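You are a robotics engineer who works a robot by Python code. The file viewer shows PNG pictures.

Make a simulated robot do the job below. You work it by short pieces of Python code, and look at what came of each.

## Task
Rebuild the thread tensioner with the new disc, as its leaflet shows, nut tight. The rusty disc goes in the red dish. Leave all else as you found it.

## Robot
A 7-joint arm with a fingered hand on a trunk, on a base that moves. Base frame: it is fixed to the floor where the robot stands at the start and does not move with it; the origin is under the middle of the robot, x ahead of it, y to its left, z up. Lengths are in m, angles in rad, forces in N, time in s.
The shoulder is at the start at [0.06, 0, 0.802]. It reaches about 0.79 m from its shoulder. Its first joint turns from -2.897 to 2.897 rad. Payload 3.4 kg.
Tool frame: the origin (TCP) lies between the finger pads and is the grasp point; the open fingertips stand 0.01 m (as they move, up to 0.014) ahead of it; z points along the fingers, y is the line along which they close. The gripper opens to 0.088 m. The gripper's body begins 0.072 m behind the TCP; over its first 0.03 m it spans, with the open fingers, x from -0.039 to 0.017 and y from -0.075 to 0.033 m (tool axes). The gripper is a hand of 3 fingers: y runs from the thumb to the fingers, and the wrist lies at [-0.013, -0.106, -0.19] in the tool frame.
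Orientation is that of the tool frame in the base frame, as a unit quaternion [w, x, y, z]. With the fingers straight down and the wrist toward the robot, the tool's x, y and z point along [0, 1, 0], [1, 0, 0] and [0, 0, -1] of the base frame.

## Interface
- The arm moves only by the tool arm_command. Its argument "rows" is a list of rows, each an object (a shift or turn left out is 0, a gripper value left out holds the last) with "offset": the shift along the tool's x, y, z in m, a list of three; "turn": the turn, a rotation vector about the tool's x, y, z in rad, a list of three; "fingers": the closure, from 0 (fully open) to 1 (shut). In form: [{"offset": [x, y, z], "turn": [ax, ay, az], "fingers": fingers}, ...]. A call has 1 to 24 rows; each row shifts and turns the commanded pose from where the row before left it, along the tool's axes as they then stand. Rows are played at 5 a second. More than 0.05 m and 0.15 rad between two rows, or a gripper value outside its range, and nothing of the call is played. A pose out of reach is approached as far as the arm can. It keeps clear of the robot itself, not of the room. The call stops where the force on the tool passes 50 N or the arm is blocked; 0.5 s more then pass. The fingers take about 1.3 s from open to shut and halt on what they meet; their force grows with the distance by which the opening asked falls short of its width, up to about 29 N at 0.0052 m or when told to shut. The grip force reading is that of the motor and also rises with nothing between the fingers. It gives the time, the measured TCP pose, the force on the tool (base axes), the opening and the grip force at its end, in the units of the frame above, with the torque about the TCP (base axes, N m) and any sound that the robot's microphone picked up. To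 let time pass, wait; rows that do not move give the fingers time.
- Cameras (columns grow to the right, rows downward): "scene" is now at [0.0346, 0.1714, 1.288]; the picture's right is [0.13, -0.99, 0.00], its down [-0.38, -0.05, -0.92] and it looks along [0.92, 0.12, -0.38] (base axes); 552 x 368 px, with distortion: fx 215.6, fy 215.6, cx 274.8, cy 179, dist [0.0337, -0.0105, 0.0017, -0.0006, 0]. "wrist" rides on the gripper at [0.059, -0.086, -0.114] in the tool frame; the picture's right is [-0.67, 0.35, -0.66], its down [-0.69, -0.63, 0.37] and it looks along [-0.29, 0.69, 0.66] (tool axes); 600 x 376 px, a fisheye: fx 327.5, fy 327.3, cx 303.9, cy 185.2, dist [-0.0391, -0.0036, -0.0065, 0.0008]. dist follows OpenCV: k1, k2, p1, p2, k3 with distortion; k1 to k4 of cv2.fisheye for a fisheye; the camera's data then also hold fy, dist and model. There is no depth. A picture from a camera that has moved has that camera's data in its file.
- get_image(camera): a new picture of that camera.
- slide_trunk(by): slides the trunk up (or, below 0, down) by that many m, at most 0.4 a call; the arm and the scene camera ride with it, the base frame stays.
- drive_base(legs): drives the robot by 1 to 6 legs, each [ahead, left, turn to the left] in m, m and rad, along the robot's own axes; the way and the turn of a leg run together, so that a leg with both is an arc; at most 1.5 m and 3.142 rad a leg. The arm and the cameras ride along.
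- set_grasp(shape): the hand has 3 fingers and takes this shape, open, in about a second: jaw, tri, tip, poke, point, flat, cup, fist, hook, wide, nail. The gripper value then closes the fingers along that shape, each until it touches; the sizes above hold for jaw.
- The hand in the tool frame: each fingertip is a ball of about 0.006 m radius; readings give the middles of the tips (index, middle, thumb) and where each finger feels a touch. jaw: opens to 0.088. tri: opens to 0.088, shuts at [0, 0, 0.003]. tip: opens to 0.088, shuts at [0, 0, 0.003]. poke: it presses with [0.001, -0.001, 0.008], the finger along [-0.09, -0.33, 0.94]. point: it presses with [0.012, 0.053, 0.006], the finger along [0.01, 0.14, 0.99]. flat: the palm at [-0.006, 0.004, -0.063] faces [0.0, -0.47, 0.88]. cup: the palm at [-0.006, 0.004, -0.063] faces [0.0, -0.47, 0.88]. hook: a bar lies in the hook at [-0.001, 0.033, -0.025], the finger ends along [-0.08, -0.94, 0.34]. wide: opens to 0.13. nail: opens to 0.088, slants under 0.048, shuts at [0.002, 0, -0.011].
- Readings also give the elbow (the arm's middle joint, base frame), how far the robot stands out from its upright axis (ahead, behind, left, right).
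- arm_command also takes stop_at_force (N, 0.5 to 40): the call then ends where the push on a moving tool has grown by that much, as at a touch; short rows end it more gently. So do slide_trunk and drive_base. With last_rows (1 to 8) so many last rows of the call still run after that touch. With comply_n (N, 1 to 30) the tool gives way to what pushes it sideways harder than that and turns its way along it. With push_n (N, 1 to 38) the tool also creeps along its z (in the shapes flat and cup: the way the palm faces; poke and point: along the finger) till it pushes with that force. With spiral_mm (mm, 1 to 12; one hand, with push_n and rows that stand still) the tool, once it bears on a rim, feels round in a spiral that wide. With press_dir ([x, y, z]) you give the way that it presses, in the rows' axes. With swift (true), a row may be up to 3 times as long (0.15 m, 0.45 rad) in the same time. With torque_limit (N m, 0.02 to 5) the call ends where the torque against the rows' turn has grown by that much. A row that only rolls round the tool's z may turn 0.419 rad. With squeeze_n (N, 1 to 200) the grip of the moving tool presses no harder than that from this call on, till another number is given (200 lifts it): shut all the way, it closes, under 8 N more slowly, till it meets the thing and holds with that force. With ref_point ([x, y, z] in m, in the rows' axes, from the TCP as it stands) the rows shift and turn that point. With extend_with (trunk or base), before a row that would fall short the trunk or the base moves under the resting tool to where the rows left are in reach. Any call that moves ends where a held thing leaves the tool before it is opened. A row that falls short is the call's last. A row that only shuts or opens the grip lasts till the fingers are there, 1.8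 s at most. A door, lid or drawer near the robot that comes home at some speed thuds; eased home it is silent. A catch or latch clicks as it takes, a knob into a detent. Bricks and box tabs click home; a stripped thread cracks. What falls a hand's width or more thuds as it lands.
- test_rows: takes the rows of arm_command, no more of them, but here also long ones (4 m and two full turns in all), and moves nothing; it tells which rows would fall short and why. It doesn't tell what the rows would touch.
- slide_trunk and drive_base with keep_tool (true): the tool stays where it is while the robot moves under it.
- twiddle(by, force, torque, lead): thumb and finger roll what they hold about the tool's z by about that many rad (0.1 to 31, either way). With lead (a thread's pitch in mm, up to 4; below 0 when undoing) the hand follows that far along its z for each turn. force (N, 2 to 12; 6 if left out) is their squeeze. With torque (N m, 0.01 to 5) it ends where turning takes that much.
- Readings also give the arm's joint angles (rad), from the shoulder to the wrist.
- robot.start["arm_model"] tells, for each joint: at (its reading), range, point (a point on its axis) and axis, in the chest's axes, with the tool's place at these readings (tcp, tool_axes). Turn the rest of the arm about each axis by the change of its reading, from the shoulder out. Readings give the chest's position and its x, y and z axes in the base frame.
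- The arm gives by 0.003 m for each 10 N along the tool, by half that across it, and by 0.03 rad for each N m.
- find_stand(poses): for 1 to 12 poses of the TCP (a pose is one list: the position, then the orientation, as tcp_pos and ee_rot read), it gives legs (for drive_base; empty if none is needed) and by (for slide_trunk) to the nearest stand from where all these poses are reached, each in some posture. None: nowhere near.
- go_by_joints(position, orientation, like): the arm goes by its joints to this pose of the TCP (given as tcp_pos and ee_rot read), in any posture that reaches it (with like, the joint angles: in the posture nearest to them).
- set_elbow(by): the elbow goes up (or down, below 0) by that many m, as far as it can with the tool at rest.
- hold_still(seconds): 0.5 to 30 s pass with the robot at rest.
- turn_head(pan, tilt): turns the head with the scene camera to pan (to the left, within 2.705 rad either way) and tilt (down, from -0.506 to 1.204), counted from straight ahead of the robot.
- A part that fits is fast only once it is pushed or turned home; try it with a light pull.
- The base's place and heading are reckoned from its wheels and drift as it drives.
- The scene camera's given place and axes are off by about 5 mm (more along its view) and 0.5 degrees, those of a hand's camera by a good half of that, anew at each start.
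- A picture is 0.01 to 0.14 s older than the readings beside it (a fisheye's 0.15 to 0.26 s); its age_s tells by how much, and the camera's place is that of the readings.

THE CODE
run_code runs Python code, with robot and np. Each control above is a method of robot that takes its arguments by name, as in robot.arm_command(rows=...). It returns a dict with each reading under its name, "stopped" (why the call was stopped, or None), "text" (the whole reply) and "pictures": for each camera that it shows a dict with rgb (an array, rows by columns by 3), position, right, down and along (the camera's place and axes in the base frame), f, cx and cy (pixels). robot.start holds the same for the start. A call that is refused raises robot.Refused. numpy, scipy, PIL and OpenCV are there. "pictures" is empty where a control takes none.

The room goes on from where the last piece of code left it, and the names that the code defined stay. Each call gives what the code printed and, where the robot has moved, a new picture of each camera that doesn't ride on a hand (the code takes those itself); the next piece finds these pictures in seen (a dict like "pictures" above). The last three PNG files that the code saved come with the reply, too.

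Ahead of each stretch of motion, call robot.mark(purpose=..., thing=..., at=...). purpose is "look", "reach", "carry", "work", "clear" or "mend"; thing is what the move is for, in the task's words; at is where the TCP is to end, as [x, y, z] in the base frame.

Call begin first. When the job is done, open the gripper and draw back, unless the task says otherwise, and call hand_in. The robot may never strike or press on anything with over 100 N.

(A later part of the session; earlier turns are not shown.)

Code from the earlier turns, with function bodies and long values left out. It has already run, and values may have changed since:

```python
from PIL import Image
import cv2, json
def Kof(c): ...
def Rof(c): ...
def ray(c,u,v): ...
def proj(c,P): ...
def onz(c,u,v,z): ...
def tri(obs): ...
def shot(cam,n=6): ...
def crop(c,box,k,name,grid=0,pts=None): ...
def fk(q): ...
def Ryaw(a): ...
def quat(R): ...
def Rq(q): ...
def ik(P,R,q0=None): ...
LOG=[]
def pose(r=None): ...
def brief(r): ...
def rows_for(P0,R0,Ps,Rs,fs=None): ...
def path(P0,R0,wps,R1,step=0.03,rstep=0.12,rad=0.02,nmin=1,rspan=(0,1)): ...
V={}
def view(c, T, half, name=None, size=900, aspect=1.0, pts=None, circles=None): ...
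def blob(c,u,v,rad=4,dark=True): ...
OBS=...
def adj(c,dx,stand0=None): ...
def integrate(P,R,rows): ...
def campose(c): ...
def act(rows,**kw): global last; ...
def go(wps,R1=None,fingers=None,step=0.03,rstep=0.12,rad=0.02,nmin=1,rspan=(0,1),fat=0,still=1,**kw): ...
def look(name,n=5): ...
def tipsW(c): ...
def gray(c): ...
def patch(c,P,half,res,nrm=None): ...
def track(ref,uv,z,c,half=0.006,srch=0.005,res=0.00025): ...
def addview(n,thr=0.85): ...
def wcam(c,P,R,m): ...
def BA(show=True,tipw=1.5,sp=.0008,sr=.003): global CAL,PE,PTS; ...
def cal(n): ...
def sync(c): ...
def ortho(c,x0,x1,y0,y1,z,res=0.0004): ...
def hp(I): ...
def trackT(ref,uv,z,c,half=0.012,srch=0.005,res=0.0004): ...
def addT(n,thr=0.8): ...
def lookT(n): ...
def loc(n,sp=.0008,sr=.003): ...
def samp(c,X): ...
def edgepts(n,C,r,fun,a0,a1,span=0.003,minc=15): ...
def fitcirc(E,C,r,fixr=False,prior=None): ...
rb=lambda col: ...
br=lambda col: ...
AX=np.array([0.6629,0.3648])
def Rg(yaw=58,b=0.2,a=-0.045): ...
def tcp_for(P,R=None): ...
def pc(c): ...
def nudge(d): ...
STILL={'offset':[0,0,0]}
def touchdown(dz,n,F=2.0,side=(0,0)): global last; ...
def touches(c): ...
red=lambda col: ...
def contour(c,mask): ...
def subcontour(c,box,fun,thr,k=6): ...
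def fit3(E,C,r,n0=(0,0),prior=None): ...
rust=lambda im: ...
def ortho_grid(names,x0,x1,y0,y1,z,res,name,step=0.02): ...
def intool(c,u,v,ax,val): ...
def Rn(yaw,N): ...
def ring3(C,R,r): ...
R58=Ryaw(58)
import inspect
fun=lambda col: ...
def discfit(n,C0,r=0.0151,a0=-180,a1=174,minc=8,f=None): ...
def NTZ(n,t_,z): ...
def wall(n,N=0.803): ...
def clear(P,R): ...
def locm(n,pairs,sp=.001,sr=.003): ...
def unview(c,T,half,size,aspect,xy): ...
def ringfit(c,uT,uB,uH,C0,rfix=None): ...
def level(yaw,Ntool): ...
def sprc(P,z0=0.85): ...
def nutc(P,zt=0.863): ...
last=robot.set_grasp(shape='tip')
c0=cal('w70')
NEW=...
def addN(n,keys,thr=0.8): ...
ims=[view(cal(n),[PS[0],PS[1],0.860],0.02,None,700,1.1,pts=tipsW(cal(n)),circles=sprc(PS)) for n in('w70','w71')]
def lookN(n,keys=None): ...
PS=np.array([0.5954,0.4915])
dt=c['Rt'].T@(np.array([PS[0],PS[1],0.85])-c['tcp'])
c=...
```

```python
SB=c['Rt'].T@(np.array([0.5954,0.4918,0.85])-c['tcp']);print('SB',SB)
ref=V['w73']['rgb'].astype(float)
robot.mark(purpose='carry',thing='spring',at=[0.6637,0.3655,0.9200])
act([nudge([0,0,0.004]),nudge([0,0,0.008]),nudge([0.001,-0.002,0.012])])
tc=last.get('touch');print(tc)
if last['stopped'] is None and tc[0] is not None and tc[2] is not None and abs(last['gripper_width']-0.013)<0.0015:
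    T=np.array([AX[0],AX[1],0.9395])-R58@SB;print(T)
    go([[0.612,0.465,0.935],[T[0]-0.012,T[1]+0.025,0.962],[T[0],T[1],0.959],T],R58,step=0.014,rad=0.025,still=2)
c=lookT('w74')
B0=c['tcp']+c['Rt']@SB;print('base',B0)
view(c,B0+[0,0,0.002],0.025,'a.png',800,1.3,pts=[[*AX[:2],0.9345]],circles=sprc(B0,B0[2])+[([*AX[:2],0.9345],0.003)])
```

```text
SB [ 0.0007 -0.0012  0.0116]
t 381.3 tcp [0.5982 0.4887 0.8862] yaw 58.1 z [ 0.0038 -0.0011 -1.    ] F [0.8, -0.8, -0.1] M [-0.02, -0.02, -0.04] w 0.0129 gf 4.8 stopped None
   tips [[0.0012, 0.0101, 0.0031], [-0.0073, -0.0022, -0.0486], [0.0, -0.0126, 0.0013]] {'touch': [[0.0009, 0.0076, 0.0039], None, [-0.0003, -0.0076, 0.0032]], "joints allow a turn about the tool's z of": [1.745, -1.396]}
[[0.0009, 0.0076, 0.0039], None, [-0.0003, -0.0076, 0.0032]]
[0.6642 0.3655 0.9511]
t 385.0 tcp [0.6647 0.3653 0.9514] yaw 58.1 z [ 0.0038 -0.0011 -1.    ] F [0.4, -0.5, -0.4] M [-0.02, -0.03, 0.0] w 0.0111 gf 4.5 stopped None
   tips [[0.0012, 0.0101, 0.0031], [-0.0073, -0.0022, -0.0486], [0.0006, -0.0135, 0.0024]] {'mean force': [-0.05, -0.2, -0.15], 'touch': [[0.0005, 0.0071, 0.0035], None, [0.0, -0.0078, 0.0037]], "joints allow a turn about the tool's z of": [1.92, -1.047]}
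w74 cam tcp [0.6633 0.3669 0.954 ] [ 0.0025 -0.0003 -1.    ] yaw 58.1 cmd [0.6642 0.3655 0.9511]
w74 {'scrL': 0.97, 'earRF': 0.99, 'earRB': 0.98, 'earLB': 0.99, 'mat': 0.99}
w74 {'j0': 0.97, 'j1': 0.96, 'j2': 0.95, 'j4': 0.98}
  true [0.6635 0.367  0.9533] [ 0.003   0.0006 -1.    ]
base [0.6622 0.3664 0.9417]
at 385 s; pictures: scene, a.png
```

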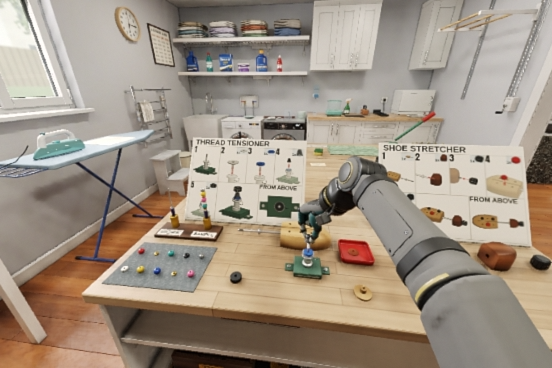

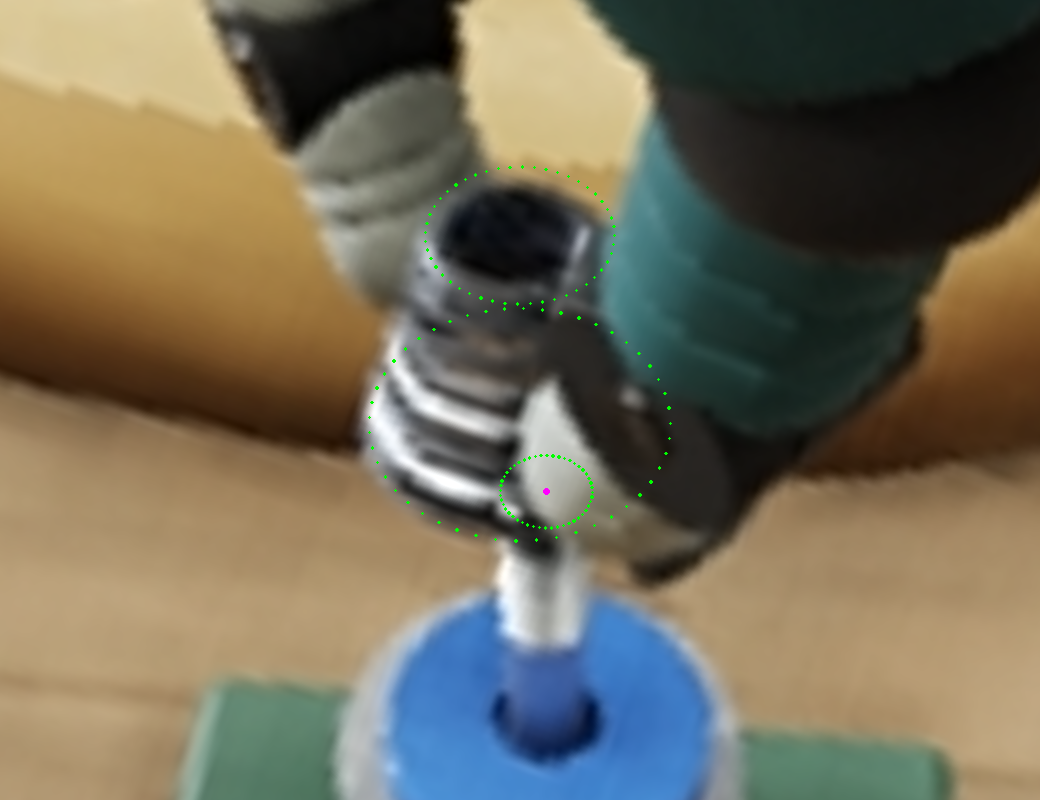

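```python
act([nudge([0.0004,-0.001,-0.002]),nudge([0.0004,-0.0009,-0.002]),nudge([0,0,-0.0012]),STILL,STILL])
c=lookT('w75')
B0=c['tcp']+c['Rt']@SB;print('base',B0)
view(c,B0+[0,0,0.002],0.022,'a.png',800,1.3,pts=[[*AX[:2],0.9345]],circles=sprc(B0,B0[2])+[([*AX[:2],0.9345],0.003)])
```

```text
t 386.0 tcp [0.6644 0.3644 0.9466] yaw 58.1 z [ 0.0038 -0.0011 -1.    ] F [-0.1, 0.1, 0.3] M [0.01, -0.02, 0.02] w 0.0111 gf 4.7 stopped None
   tips [[0.0012, 0.0101, 0.0031], [-0.0073, -0.0022, -0.0486], [0.0006, -0.0135, 0.0024]] {'mean force': [0.29, 0.04, -0.37], 'touch': [[0.0009, 0.0075, 0.0038], None, [-0.0005, -0.008, 0.0044]], "joints allow a turn about the tool's z of": [1.92, -1.047]}
w75 cam tcp [0.6643 0.3641 0.9479] [ 0.0018 -0.0001 -1.    ] yaw 58.2 cmd [0.665  0.3636 0.9459]
w75 {'scrL': 0.97, 'earRF': 0.99, 'earRB': 0.99, 'earLB': 0.99, 'mat': 0.98}
w75 {'j0': 0.96, 'j1': 0.94, 'j2': 0.96, 'j4': 0.98}
  true [0.6646 0.364  0.9477] [ 0.0033  0.0003 -1.    ]
base [0.6634 0.3633 0.9361]
at 386 s; pictures: scene, a.png
```

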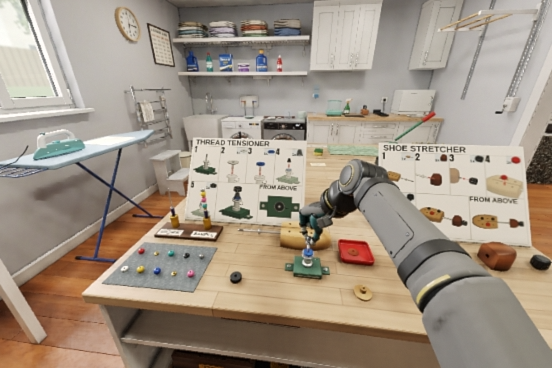

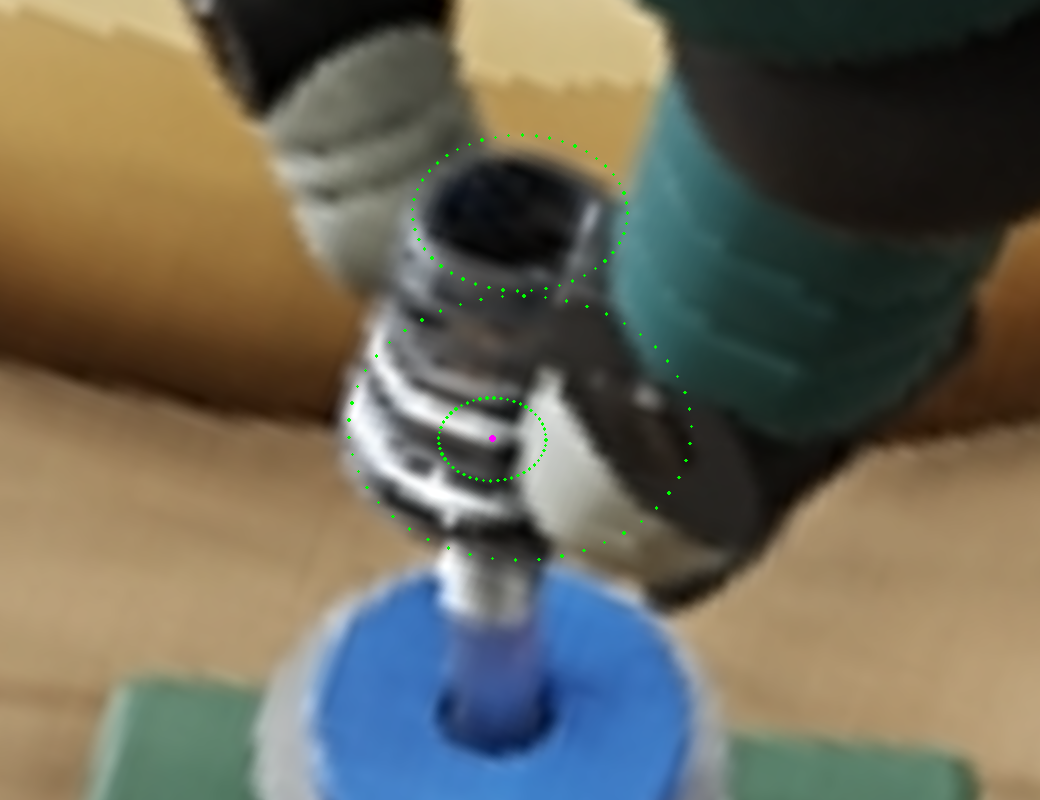

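```python
rows=[nudge([-0.0005,0.0007,-0.0003]),nudge([0,0,-0.0012]),nudge([0,0,-0.0015]),nudge([0,0,-0.002]),nudge([0,0,-0.002]),nudge([0,0,-0.002])]
act(rows,stop_at_force=2.5)
c=lookT('w76')
B0=c['tcp']+c['Rt']@SB;print('base',B0)
view(c,B0+[0,0,0.002],0.022,'a.png',800,1.3,pts=[[*AX[:2],0.9345]],circles=sprc(B0,B0[2])+[([*AX[:2],0.9345],0.003)])
```

```text
t 387.6 tcp [0.6631 0.3641 0.9365] yaw 58.1 z [ 0.0038 -0.0011 -1.    ] F [0.0, 0.4, 0.1] M [0.0, 0.03, -0.01] w 0.011 gf 4.6 stopped None
   tips [[0.0012, 0.0101, 0.0031], [-0.0073, -0.0022, -0.0486], [0.0006, -0.0135, 0.0024]] {'touch': [[0.0006, 0.0067, 0.0036], None, [0.0007, -0.0079, 0.0042]], "joints allow a turn about the tool's z of": [1.92, -1.222]}
w76 cam tcp [0.6635 0.3653 0.9383] [ 0.0044 -0.0002 -1.    ] yaw 58.2 cmd [0.6645 0.3643 0.9369]
w76 {'scrL': 0.97, 'earRF': 0.99, 'earRB': 0.99, 'earLB': 0.99, 'h1': 0.91}
w76 {'j0': 0.97, 'j1': 0.95, 'j2': 0.94, 'j4': 0.98}
  true [0.6632 0.365  0.9397] [ 0.004   0.0012 -1.    ]
base [0.662  0.3644 0.9281]
at 388 s; pictures: scene, a.png
```

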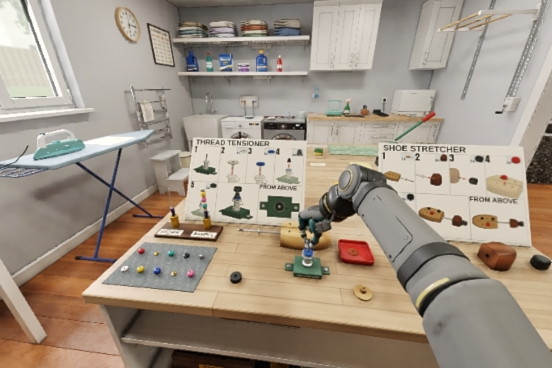

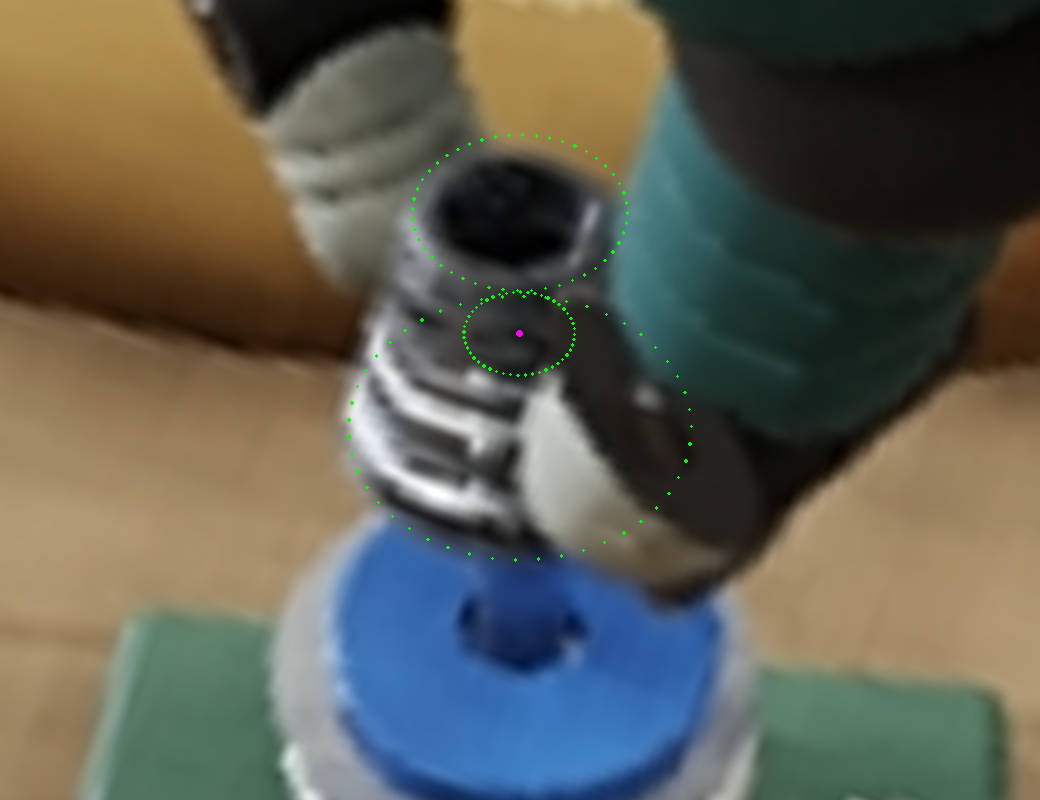

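```python
rows=[nudge([0.0004,0,-0.003]),nudge([0.0001,0,-0.003]),nudge([0,0,-0.003]),nudge([0,0,-0.003]),nudge([0,0,-0.003]),nudge([0,0,-0.0015]),nudge([0,0,-0.001])]
act(rows,stop_at_force=2.5)
c=lookT('w77')
B0=c['tcp']+c['Rt']@SB;print('base',B0)
view(c,B0+[0,0,0.008],0.024,'a.png',800,1.3,pts=[[*AX[:2],0.9345]],circles=sprc(AX,0.9078)+[([*AX[:2],0.9345],0.003)])
```

```text
t 389.5 tcp [0.6647 0.3652 0.9204] yaw 58.1 z [ 0.0038 -0.0011 -1.    ] F [0.4, -0.9, -0.2] M [0.01, 0.02, -0.03] w 0.011 gf 5.3 stopped None
   tips [[0.0012, 0.0101, 0.0031], [-0.0073, -0.0022, -0.0486], [0.0006, -0.0135, 0.0024]] {'touch': [[0.0009, 0.0066, 0.0042], None, [-0.0002, -0.0089, 0.0035]], "joints allow a turn about the tool's z of": [2.094, -1.222]}
w77 cam tcp [0.6637 0.367  0.9229] [ 0.0044 -0.0006 -1.    ] yaw 58.1 cmd [0.665  0.3643 0.9194]
w77 {'scrL': 0.97, 'earRB': 0.96, 'earLB': 0.99, 'h1': 0.88}
w77 {'j0': 0.96, 'j1': 0.93, 'j2': 0.92, 'j4': 0.98}
  true [0.6642 0.3653 0.9219] [ 0.0039 -0.     -1.    ]
base [0.6629 0.3646 0.9103]
at 390 s; pictures: scene, a.png
```

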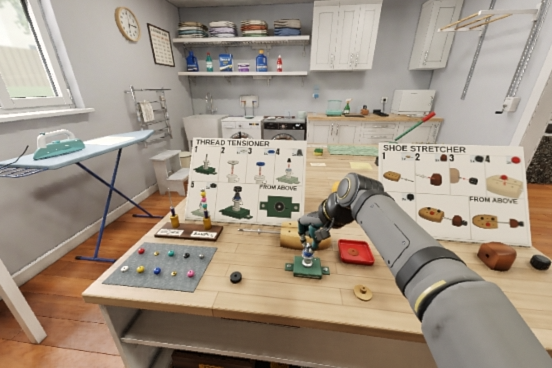

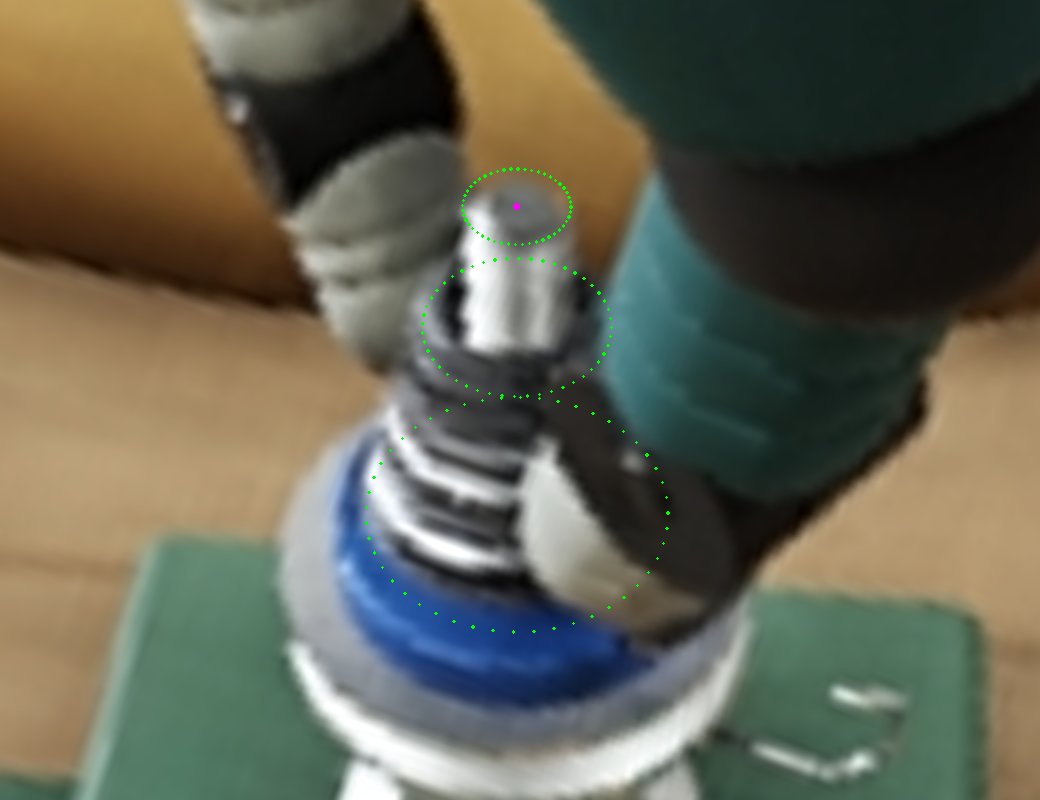

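```python
act([{'offset':[0,0,0],'fingers':0.55}])
robot.mark(purpose='clear',thing='spring',at=[0.663,0.368,0.954])
act([nudge([0,0.0003,0.008]),nudge([0,0.0005,0.013]),nudge([-0.001,0.002,0.013]),STILL])
c=lookT('w78')
view(c,[*AX[:2],0.915],0.026,'a.png',800,1.3,pts=[[*AX[:2],0.9345]],circles=sprc(AX,0.9078))
ims=[view(cal(n),[*AX[:2],0.918],0.026,None,700,1.0,circles=sprc(AX,0.9078)) for n in('w78','w13')]
Image.fromarray(np.hstack([np.array(i) for i in ims])).save('b.png')
for rows,kw,r in LOG[:14]: print(r['clock'],kw,r['tcp_pos'],r['gripper_width'],r['grip_force'],r['fingertips'],r.get('touch'))
```

```text
t 391.1 tcp [0.6647 0.3648 0.9203] yaw 58.1 z [ 0.0038 -0.0011 -1.    ] F [0.3, -0.2, 0.8] M [-0.02, 0.0, 0.01] w 0.0387 gf 0.0 stopped None
   tips [[-0.0001, 0.026, 0.004], [-0.0073, -0.0024, -0.04], [-0.0002, -0.0251, 0.0029]] {'mean force': [-0.25, 0.21, 0.04], "joints allow a turn about the tool's z of": [2.094, -1.222]}
t 392.3 tcp [0.6615 0.3682 0.9544] yaw 58.1 z [ 0.0038 -0.0011 -1.    ] F [0.8, 0.0, 0.0] M [0.0, 0.02, 0.02] w 0.039 gf 0.1 stopped None
   tips [[-0.0001, 0.0261, 0.0032], [-0.0073, -0.0024, -0.04], [0.0014, -0.0275, 0.0028]] {"joints allow a turn about the tool's z of": [1.92, -1.047]}
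w78 cam tcp [0.6611 0.3677 0.9547] [ 0.0034 -0.0014 -1.    ] yaw 58.1 cmd [0.664  0.3671 0.9534]
w78 {'scrL': 0.97, 'earRF': 0.99, 'earRB': 0.98, 'earLB': 0.98, 'h1': 0.85, 'h2': 0.87, 'mat': 0.99}
w78 {'j0': 0.97, 'j1': 0.96, 'j2': 0.96, 'j4': 0.98}
  true [0.6619 0.3675 0.9538] [ 0.004  -0.0013 -1.    ]
5.0 {} [0.654, 0.3641, 1.0204] 0.0555 0.0 [[-0.0012, 0.0312, 0.0041], [-0.0067, -0.0029, -0.0402], [0.0, -0.0327, 0.0034]] None
6.9 {} [0.6598, 0.3621, 0.963] 0.0423 0.0 [[-0.0001, 0.0283, 0.0036], [-0.0062, -0.0031, -0.0388], [0.0004, -0.0279, 0.0031]] None
7.9 {} [0.6621, 0.3628, 0.9402] 0.0423 0.1 [[-0.0001, 0.0283, 0.0036], [-0.0062, -0.0031, -0.0388], [0.0004, -0.0279, 0.0031]] None
207.2 {} [0.6626, 0.3661, 0.9445] 0.0361 0.0 [[0.0, 0.024, 0.0043], [-0.0072, -0.0031, -0.0397], [-0.0004, -0.0251, 0.0019]] None
210.9 {} [0.6632, 0.3648, 0.9433] 0.0365 0.0 [[0.0, 0.024, 0.0043], [-0.0072, -0.0031, -0.0397], [-0.0004, -0.0251, 0.0019]] None
230.5 {} [0.6454, 0.395, 0.9754] 0.0173 29.6 [[0.0, 0.0147, 0.0027], [-0.0068, -0.0018, -0.0488], [0.0, -0.018, 0.0028]] [[0.0011, 0.0119, 0.0032], None, [-0.0008, -0.0152, 0.003]]
232.9 {'squeeze_n': 10} [0.5593, 0.5186, 0.87] 0.0193 9.8 [[-0.0001, 0.016, 0.0038], [-0.0068, -0.0018, -0.0488], [0.0011, -0.0191, 0.0028]] [[0.0003, 0.0122, 0.004], None, [0.0008, -0.0149, 0.0023]]
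236.0 {'stop_at_force': 2.5} [0.5592, 0.5151, 0.8627] 0.0193 9.7 [[-0.0001, 0.016, 0.0038], [-0.0068, -0.0018, -0.0488], [-0.0008, -0.0173, 0.0009]] [[-0.0005, 0.0131, 0.0035], None, [-0.0006, -0.0138, 0.002]]
237.4 {} [0.5593, 0.5148, 0.8617] 0.0351 0.0 [[0.0006, 0.024, 0.0043], [-0.0073, -0.0035, -0.0415], [-0.0005, -0.0258, 0.0034]] None
239.8 {} [0.6625, 0.3643, 0.9507] 0.0313 0.1 [[0.0001, 0.0225, 0.0027], [-0.0068, -0.0027, -0.0395], [-0.0007, -0.0232, 0.0034]] None
241.1 {} [0.663, 0.3661, 0.9158] 0.0313 0.1 [[0.0001, 0.0225, 0.0027], [-0.0068, -0.0027, -0.0395], [-0.0007, -0.0232, 0.0034]] None
242.8 {'squeeze_n': 5} [0.663, 0.366, 0.9161] 0.011 5.1 [[0.0012, 0.0113, 0.0042], [-0.0065, -0.0027, -0.0451], [0.0002, -0.0138, 0.0027]] [[0.0016, 0.0085, 0.0056], None, [-0.0007, -0.0103, 0.0037]]
244.8 {} [0.664, 0.3632, 0.955] 0.011 4.7 [[0.0012, 0.0113, 0.0042], [-0.0065, -0.0017, -0.0471], [0.0, -0.014, 0.002]] [[0.0005, 0.0072, 0.0042], None, [-0.0003, -0.01, 0.0038]]
247.3 {} [0.5944, 0.4915, 0.8631] 0.0109 5.1 [[0.0012, 0.0113, 0.0042], [-0.0065, -0.0017, -0.0471], [0.0012, -0.0138, 0.002]] [[0.0013, 0.0068, 0.0043], None, [-0.0003, -0.0089, 0.0034]]
at 392 s; pictures: scene, a.png, b.png
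```

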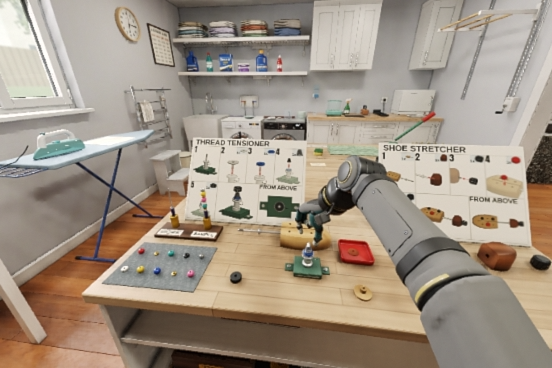

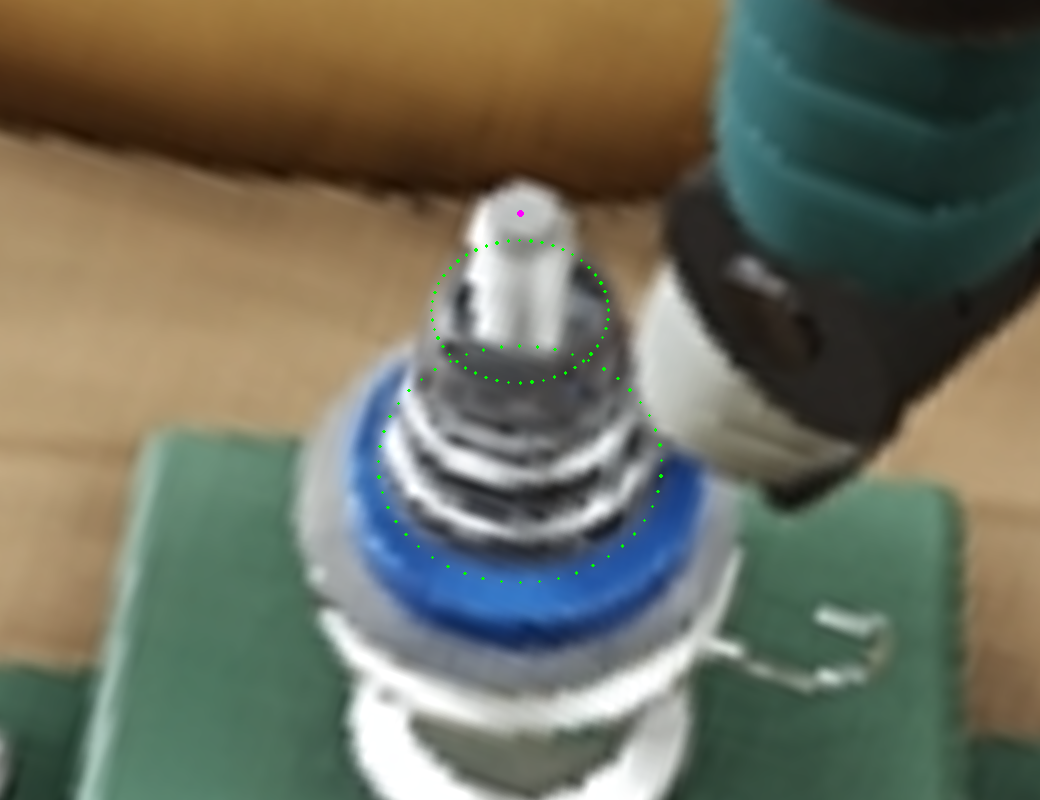

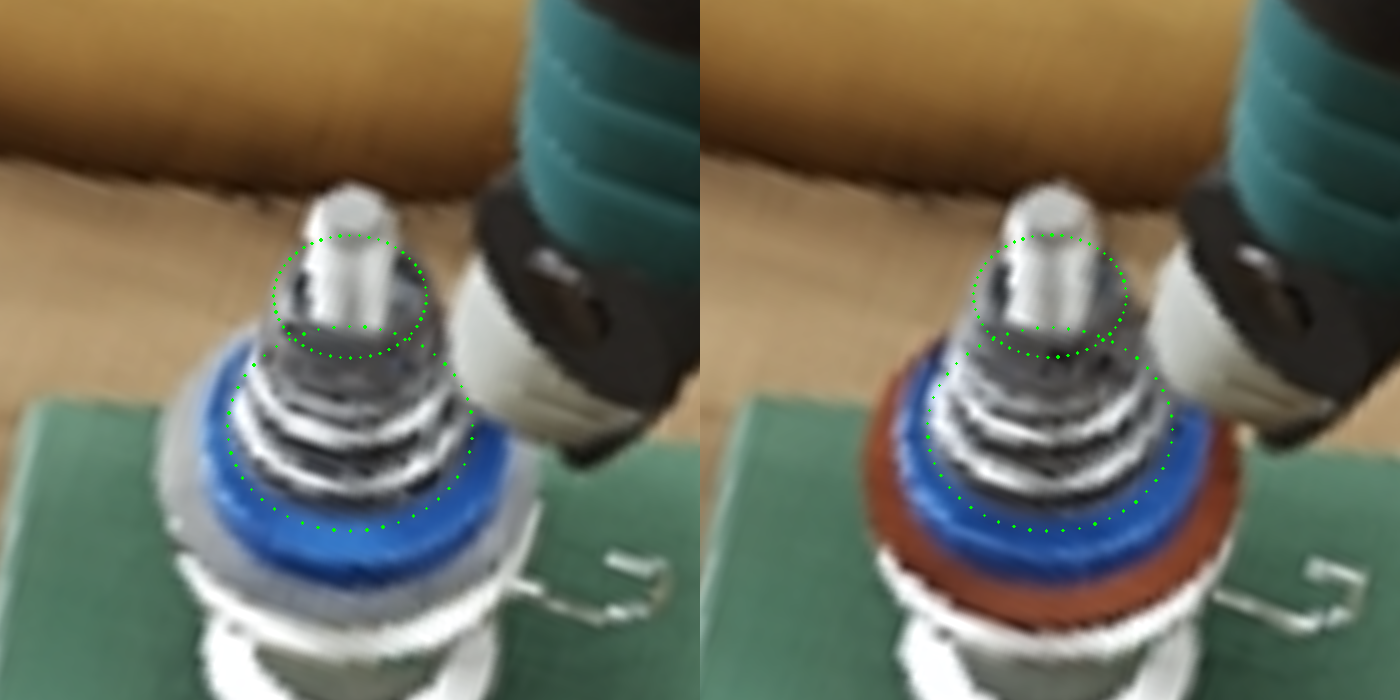

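```python
PN=PTS['nutP'][:2].copy()
TN=tcp_for([PN[0],PN[1],0.8590],R58);print(TN)
robot.mark(purpose='reach',thing='nut',at=[float(x) for x in TN])
H=TN+[0,0,0.008]
go([[0.63,0.42,0.955],[H[0]+0.004,H[1]-0.006,0.915],H],R58,step=0.017,rad=0.03,still=2)
c=lookN('w79')
view(c,[PN[0],PN[1],0.860],0.028,'a.png',800,1.3,pts=tipsW(c),circles=nutc(PN))
print('nut top in tool',c['Rt'].T@(np.array([PN[0],PN[1],0.863])-c['tcp']))
```

```text
[0.5596 0.5159 0.862 ]
t 396.3 tcp [0.5595 0.5164 0.8698] yaw 58.1 z [ 0.0038 -0.0011 -1.    ] F [0.0, -1.0, -0.1] M [0.0, -0.02, 0.04] w 0.039 gf 0.1 stopped None
   tips [[-0.0001, 0.0261, 0.0032], [-0.0073, -0.0024, -0.04], [0.0014, -0.0275, 0.0028]] {'mean force': [0.17, -0.1, -0.12], "joints allow a turn about the tool's z of": [1.745, -1.571]}
w79 cam tcp [0.5591 0.5158 0.8715] [ 0.0034 -0.0012 -1.    ] yaw 58.1 cmd [0.5596 0.5159 0.87  ]
w79 {'mat': 0.89}
w79 {'j4': 0.98}
w79 {'nutP': 0.89, 'matF': 0.98, 'pink': 0.85, 'grey': 0.91, 'edgeJ': 0.83, 'jj': 0.95}
  true [0.5589 0.5164 0.8706] [ 0.0041  0.0004 -1.    ]
nut top in tool [-0.0007 -0.0011  0.0076]
at 396 s; pictures: scene, a.png
```

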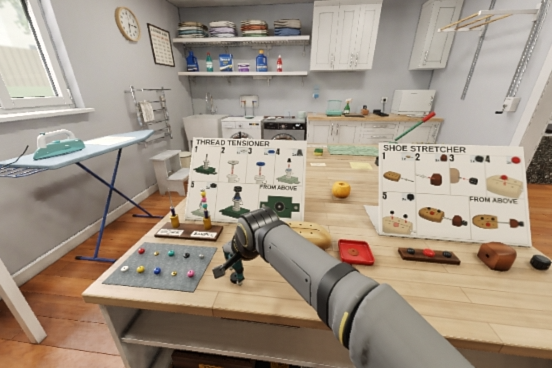

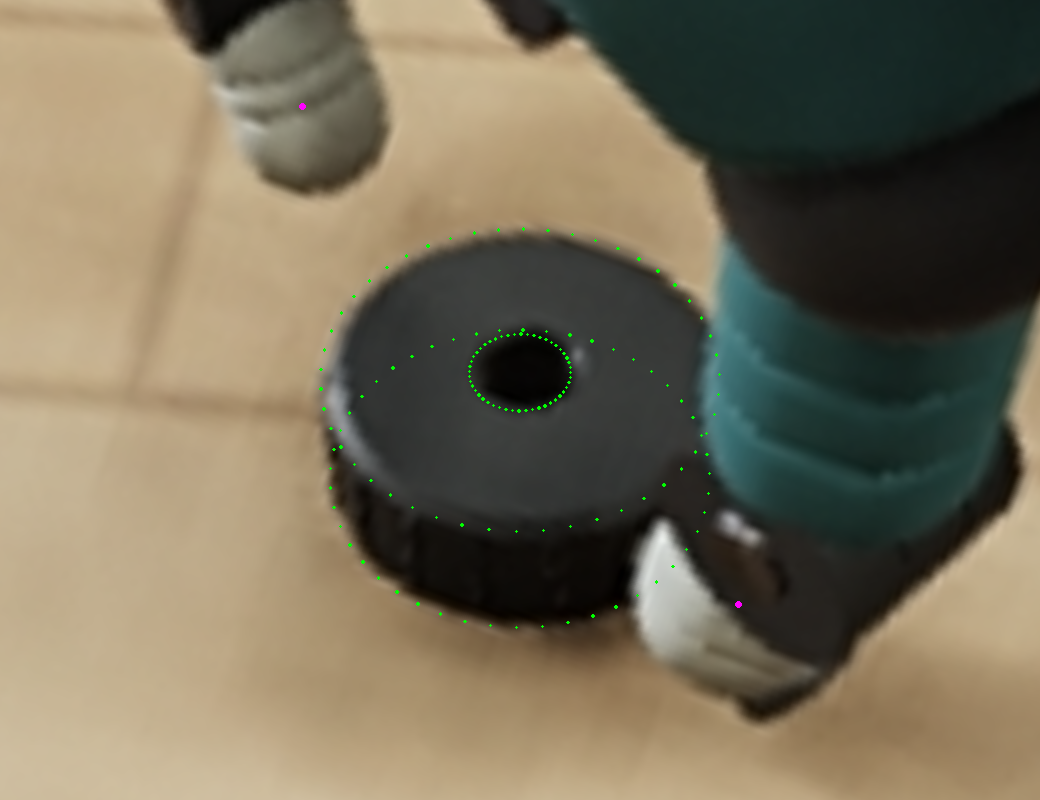

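```python
PN=np.array([0.5591,0.5150])
act([{'offset':[-0.0007,0,0.0045]},{'offset':[-0.0005,0,0.0036]},STILL,STILL])
c=lookN('w80')
dt=c['Rt'].T@(np.array([PN[0],PN[1],0.863])-c['tcp']);print('nut top in tool',dt)
view(c,[PN[0],PN[1],0.860],0.026,'a.png',800,1.3,pts=tipsW(c),circles=nutc(PN))
if abs(dt[0]-0.0003)<0.0011 and abs(dt[1]+0.001)<0.0017 and -0.0025<dt[2]<0.0005 and abs(last['mean force'][2])<2:
    act([{'offset':[0,0,0],'fingers':1.0},STILL],squeeze_n=8)
    c=lookN('w81',['matF','pink','grey','edgeJ','jj'])
    view(c,[PN[0],PN[1],0.860],0.026,'b.png',800,1.3,pts=tipsW(c),circles=nutc(PN))
```

```text
t 397.4 tcp [0.5604 0.5166 0.8604] yaw 58.1 z [ 0.0038 -0.0011 -1.    ] F [-0.3, 0.2, 0.1] M [-0.05, 0.03, -0.04] w 0.039 gf 0.2 stopped None
   tips [[-0.0001, 0.0261, 0.0032], [-0.0073, -0.0024, -0.04], [0.0014, -0.0275, 0.0028]] {'mean force': [-0.23, 0.23, 0.12], "joints allow a turn about the tool's z of": [1.745, -1.571]}
w80 cam tcp [0.5599 0.5168 0.8614] [ 0.0036 -0.0006 -1.    ] yaw 58.1 cmd [0.5606 0.5153 0.8619]
w80 {'mat': 0.89}
w80 {'j4': 0.97}
w80 {'matF': 0.98, 'pink': 0.83, 'grey': 0.89, 'edgeJ': 0.84, 'jj': 0.99}
  true [0.5603 0.5167 0.8611] [ 0.0038 -0.0003 -1.    ]
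nut top in tool [ 0.0001 -0.002  -0.0019]
t 398.9 tcp [0.5604 0.5165 0.8602] yaw 58.1 z [ 0.0038 -0.0011 -1.    ] F [-0.8, 0.8, 0.3] M [-0.01, 0.02, 0.02] w 0.0218 gf 8.2 stopped None
   tips [[0.0002, 0.0154, 0.0026], [-0.0069, -0.0022, -0.0434], [-0.0001, -0.0192, 0.0023]] {'mean force': [0.09, 0.06, 0.09], 'touch': [[0.0002, 0.012, 0.003], None, [0.0, -0.0147, 0.0021]], "joints allow a turn about the tool's z of": [1.745, -1.571]}
w81 cam tcp [0.56   0.5166 0.8613] [ 0.0037 -0.0004 -1.    ] yaw 58.1 cmd [0.5606 0.5153 0.8619]
w81 {'mat': 0.9}
w81 {'j4': 0.97}
w81 {'matF': 0.98, 'pink': 0.83, 'grey': 0.88, 'edgeJ': 0.84, 'jj': 0.99}
  true [0.5602 0.5164 0.8605] [ 0.004  -0.0005 -1.    ]
at 399 s; pictures: scene, a.png, b.png
```

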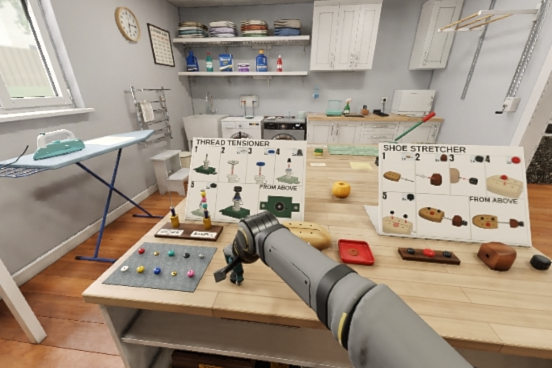

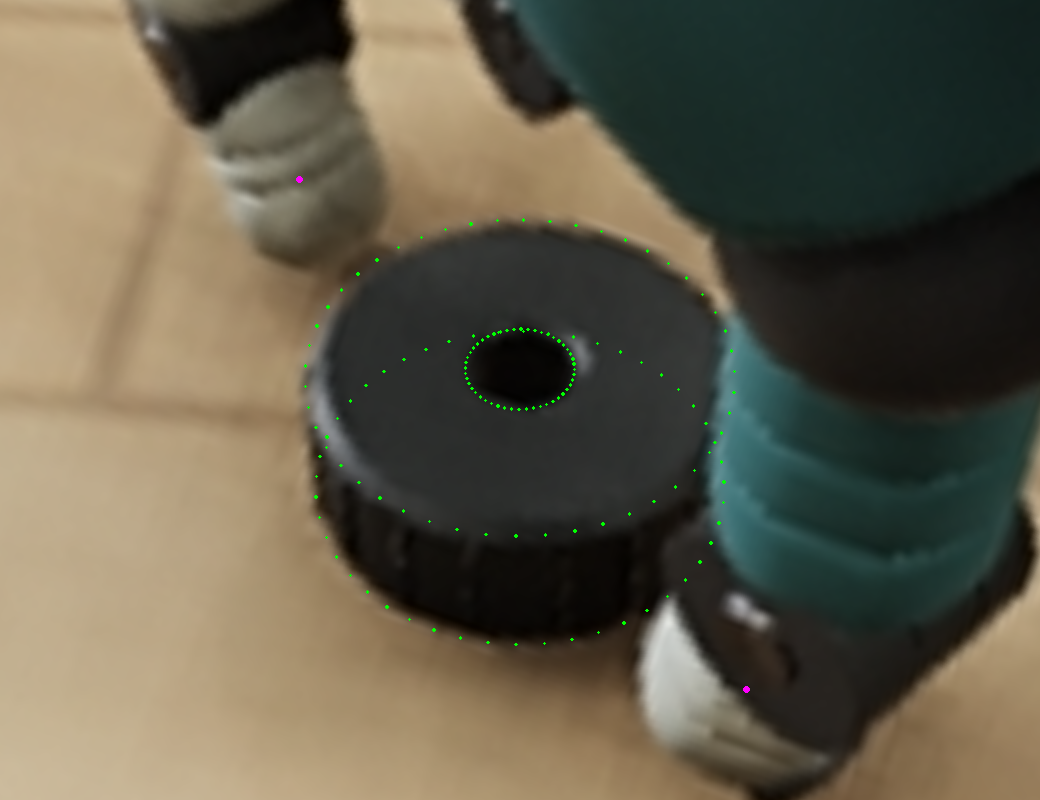

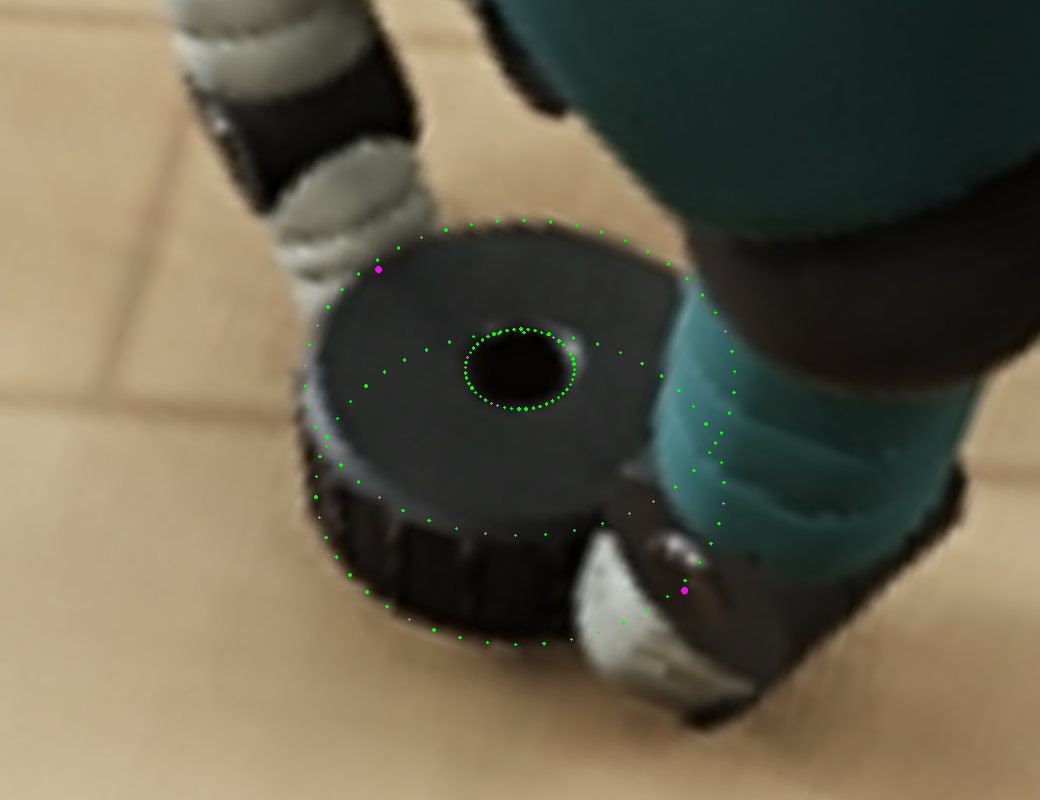

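```python
NT=c['Rt'].T@(np.array([0.5589,0.5153,0.863])-c['tcp']);print('NT',NT)
robot.mark(purpose='carry',thing='nut',at=[0.6640,0.3658,0.9430])
act([nudge([0,0,0.004]),nudge([0,0,0.008]),nudge([0.001,-0.002,0.012])])
tc=last.get('touch');print(tc)
if last['stopped'] is None and tc[0] is not None and tc[2] is not None and last['gripper_width']>0.018:
    T=np.array([AX[0],AX[1],0.9520])-R58@NT;print(T)
    go([[0.585,0.48,0.935],[T[0]-0.015,T[1]+0.025,0.962],[T[0],T[1],0.959],T],R58,step=0.015,rad=0.025,still=2)
c=lookT('w82')
N0=c['tcp']+c['Rt']@NT;print('nut top',N0)
T82=N0-[0,0,0.01]
view(c,T82,0.026,'a.png',800,1.3,pts=[[*AX[:2],0.9345]],circles=nutc(N0,N0[2])+[([*AX[:2],0.9345],0.003)])
```

```text
NT [ 0.0005 -0.0016 -0.0025]
t 400.0 tcp [0.5609 0.5133 0.8861] yaw 58.1 z [ 0.0038 -0.0011 -1.    ] F [0.0, -0.2, 0.0] M [-0.03, 0.01, 0.0] w 0.0218 gf 8.0 stopped None
   tips [[-0.0004, 0.0161, 0.0046], [-0.0072, -0.0038, -0.0492], [-0.0001, -0.0192, 0.0023]] {'touch': [[0.0007, 0.0127, 0.0034], None, [0.0001, -0.014, 0.0018]], "joints allow a turn about the tool's z of": [1.745, -1.396]}
[[0.0007, 0.0127, 0.0034], None, [0.0001, -0.014, 0.0018]]
[0.6642 0.3659 0.9495]
t 404.0 tcp [0.6628 0.3667 0.95  ] yaw 58.1 z [ 0.0038 -0.0011 -1.    ] F [-0.1, 0.4, -0.3] M [0.0, 0.01, -0.02] w 0.0217 gf 7.9 stopped None
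   tips [[-0.0004, 0.0161, 0.0046], [-0.0072, -0.0038, -0.0492], [-0.0001, -0.0192, 0.0023]] {'mean force': [-0.18, -0.39, -0.2], 'touch': [[-0.0004, 0.0128, 0.0036], None, [-0.0002, -0.0141, 0.0023]], "joints allow a turn about the tool's z of": [1.92, -1.047]}
w82 cam tcp [0.664  0.3669 0.9511] [ 0.0027 -0.0002 -1.    ] yaw 58.2 cmd [0.6642 0.3659 0.9495]
w82 {'scrL': 0.97, 'earRF': 0.99, 'earRB': 0.98, 'earLB': 0.99, 'mat': 0.98}
w82 {'j0': 0.97, 'j1': 0.96, 'j2': 0.95, 'j3': 0.97, 'j4': 0.98}
  true [0.6635 0.3679 0.9521] [ 0.003   0.0017 -1.    ]
nut top [0.6623 0.3667 0.9546]
at 404 s; pictures: scene, a.png
```

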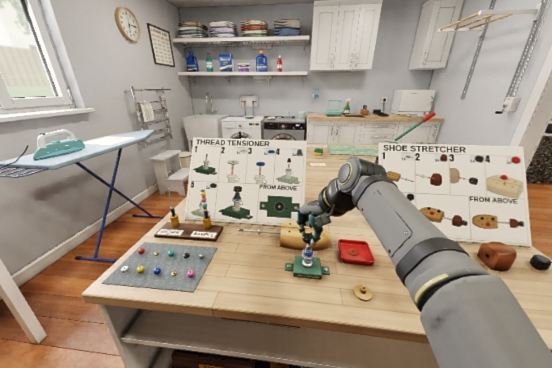

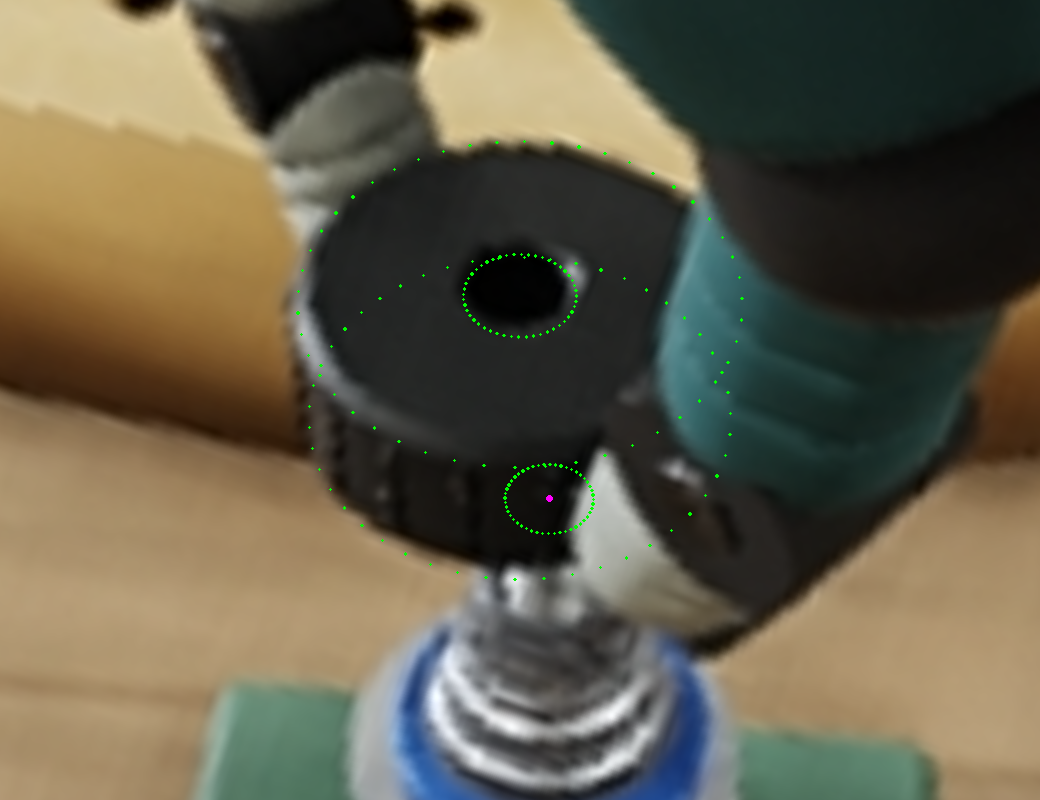

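```python
def nutmodel(x,r=0.01375,h=0.011):
    n=np.array([x[3],x[4],-1]);n/=np.linalg.norm(n);e1=np.cross(n,[0,1,0]);e1/=np.linalg.norm(e1);e2=np.cross(n,e1)
    a=np.linspace(0,2*np.pi,90,endpoint=False);U=np.cos(a)[:,None]*e1+np.sin(a)[:,None]*e2
    return x[:3],n,U
ims=[]
for n in('w81','w82'):
    c=cal(n);c2=dict(c);c2['rgb']=(255*(c['rgb']/255.)**0.55).astype(np.uint8)
    ims.append(np.array(crop(c2,(255,205,335,290),10,None,grid=5)))
Image.fromarray(np.hstack(ims)).save('a.png')
g=[cv2.resize(V[n]['rgb'][205:290,255:335].mean(2).astype(np.float32),None,fx=10,fy=10,interpolation=cv2.INTER_CUBIC) for n in('w81','w82')]
g=[(255*np.clip(x/255,0,1)**0.5).astype(np.uint8) for x in g]
Image.fromarray(np.dstack([g[0],g[1],g[1]])).save('b.png');cc=shot('wrist',1)
```

```text
at 404 s; pictures: a.png, b.png
```

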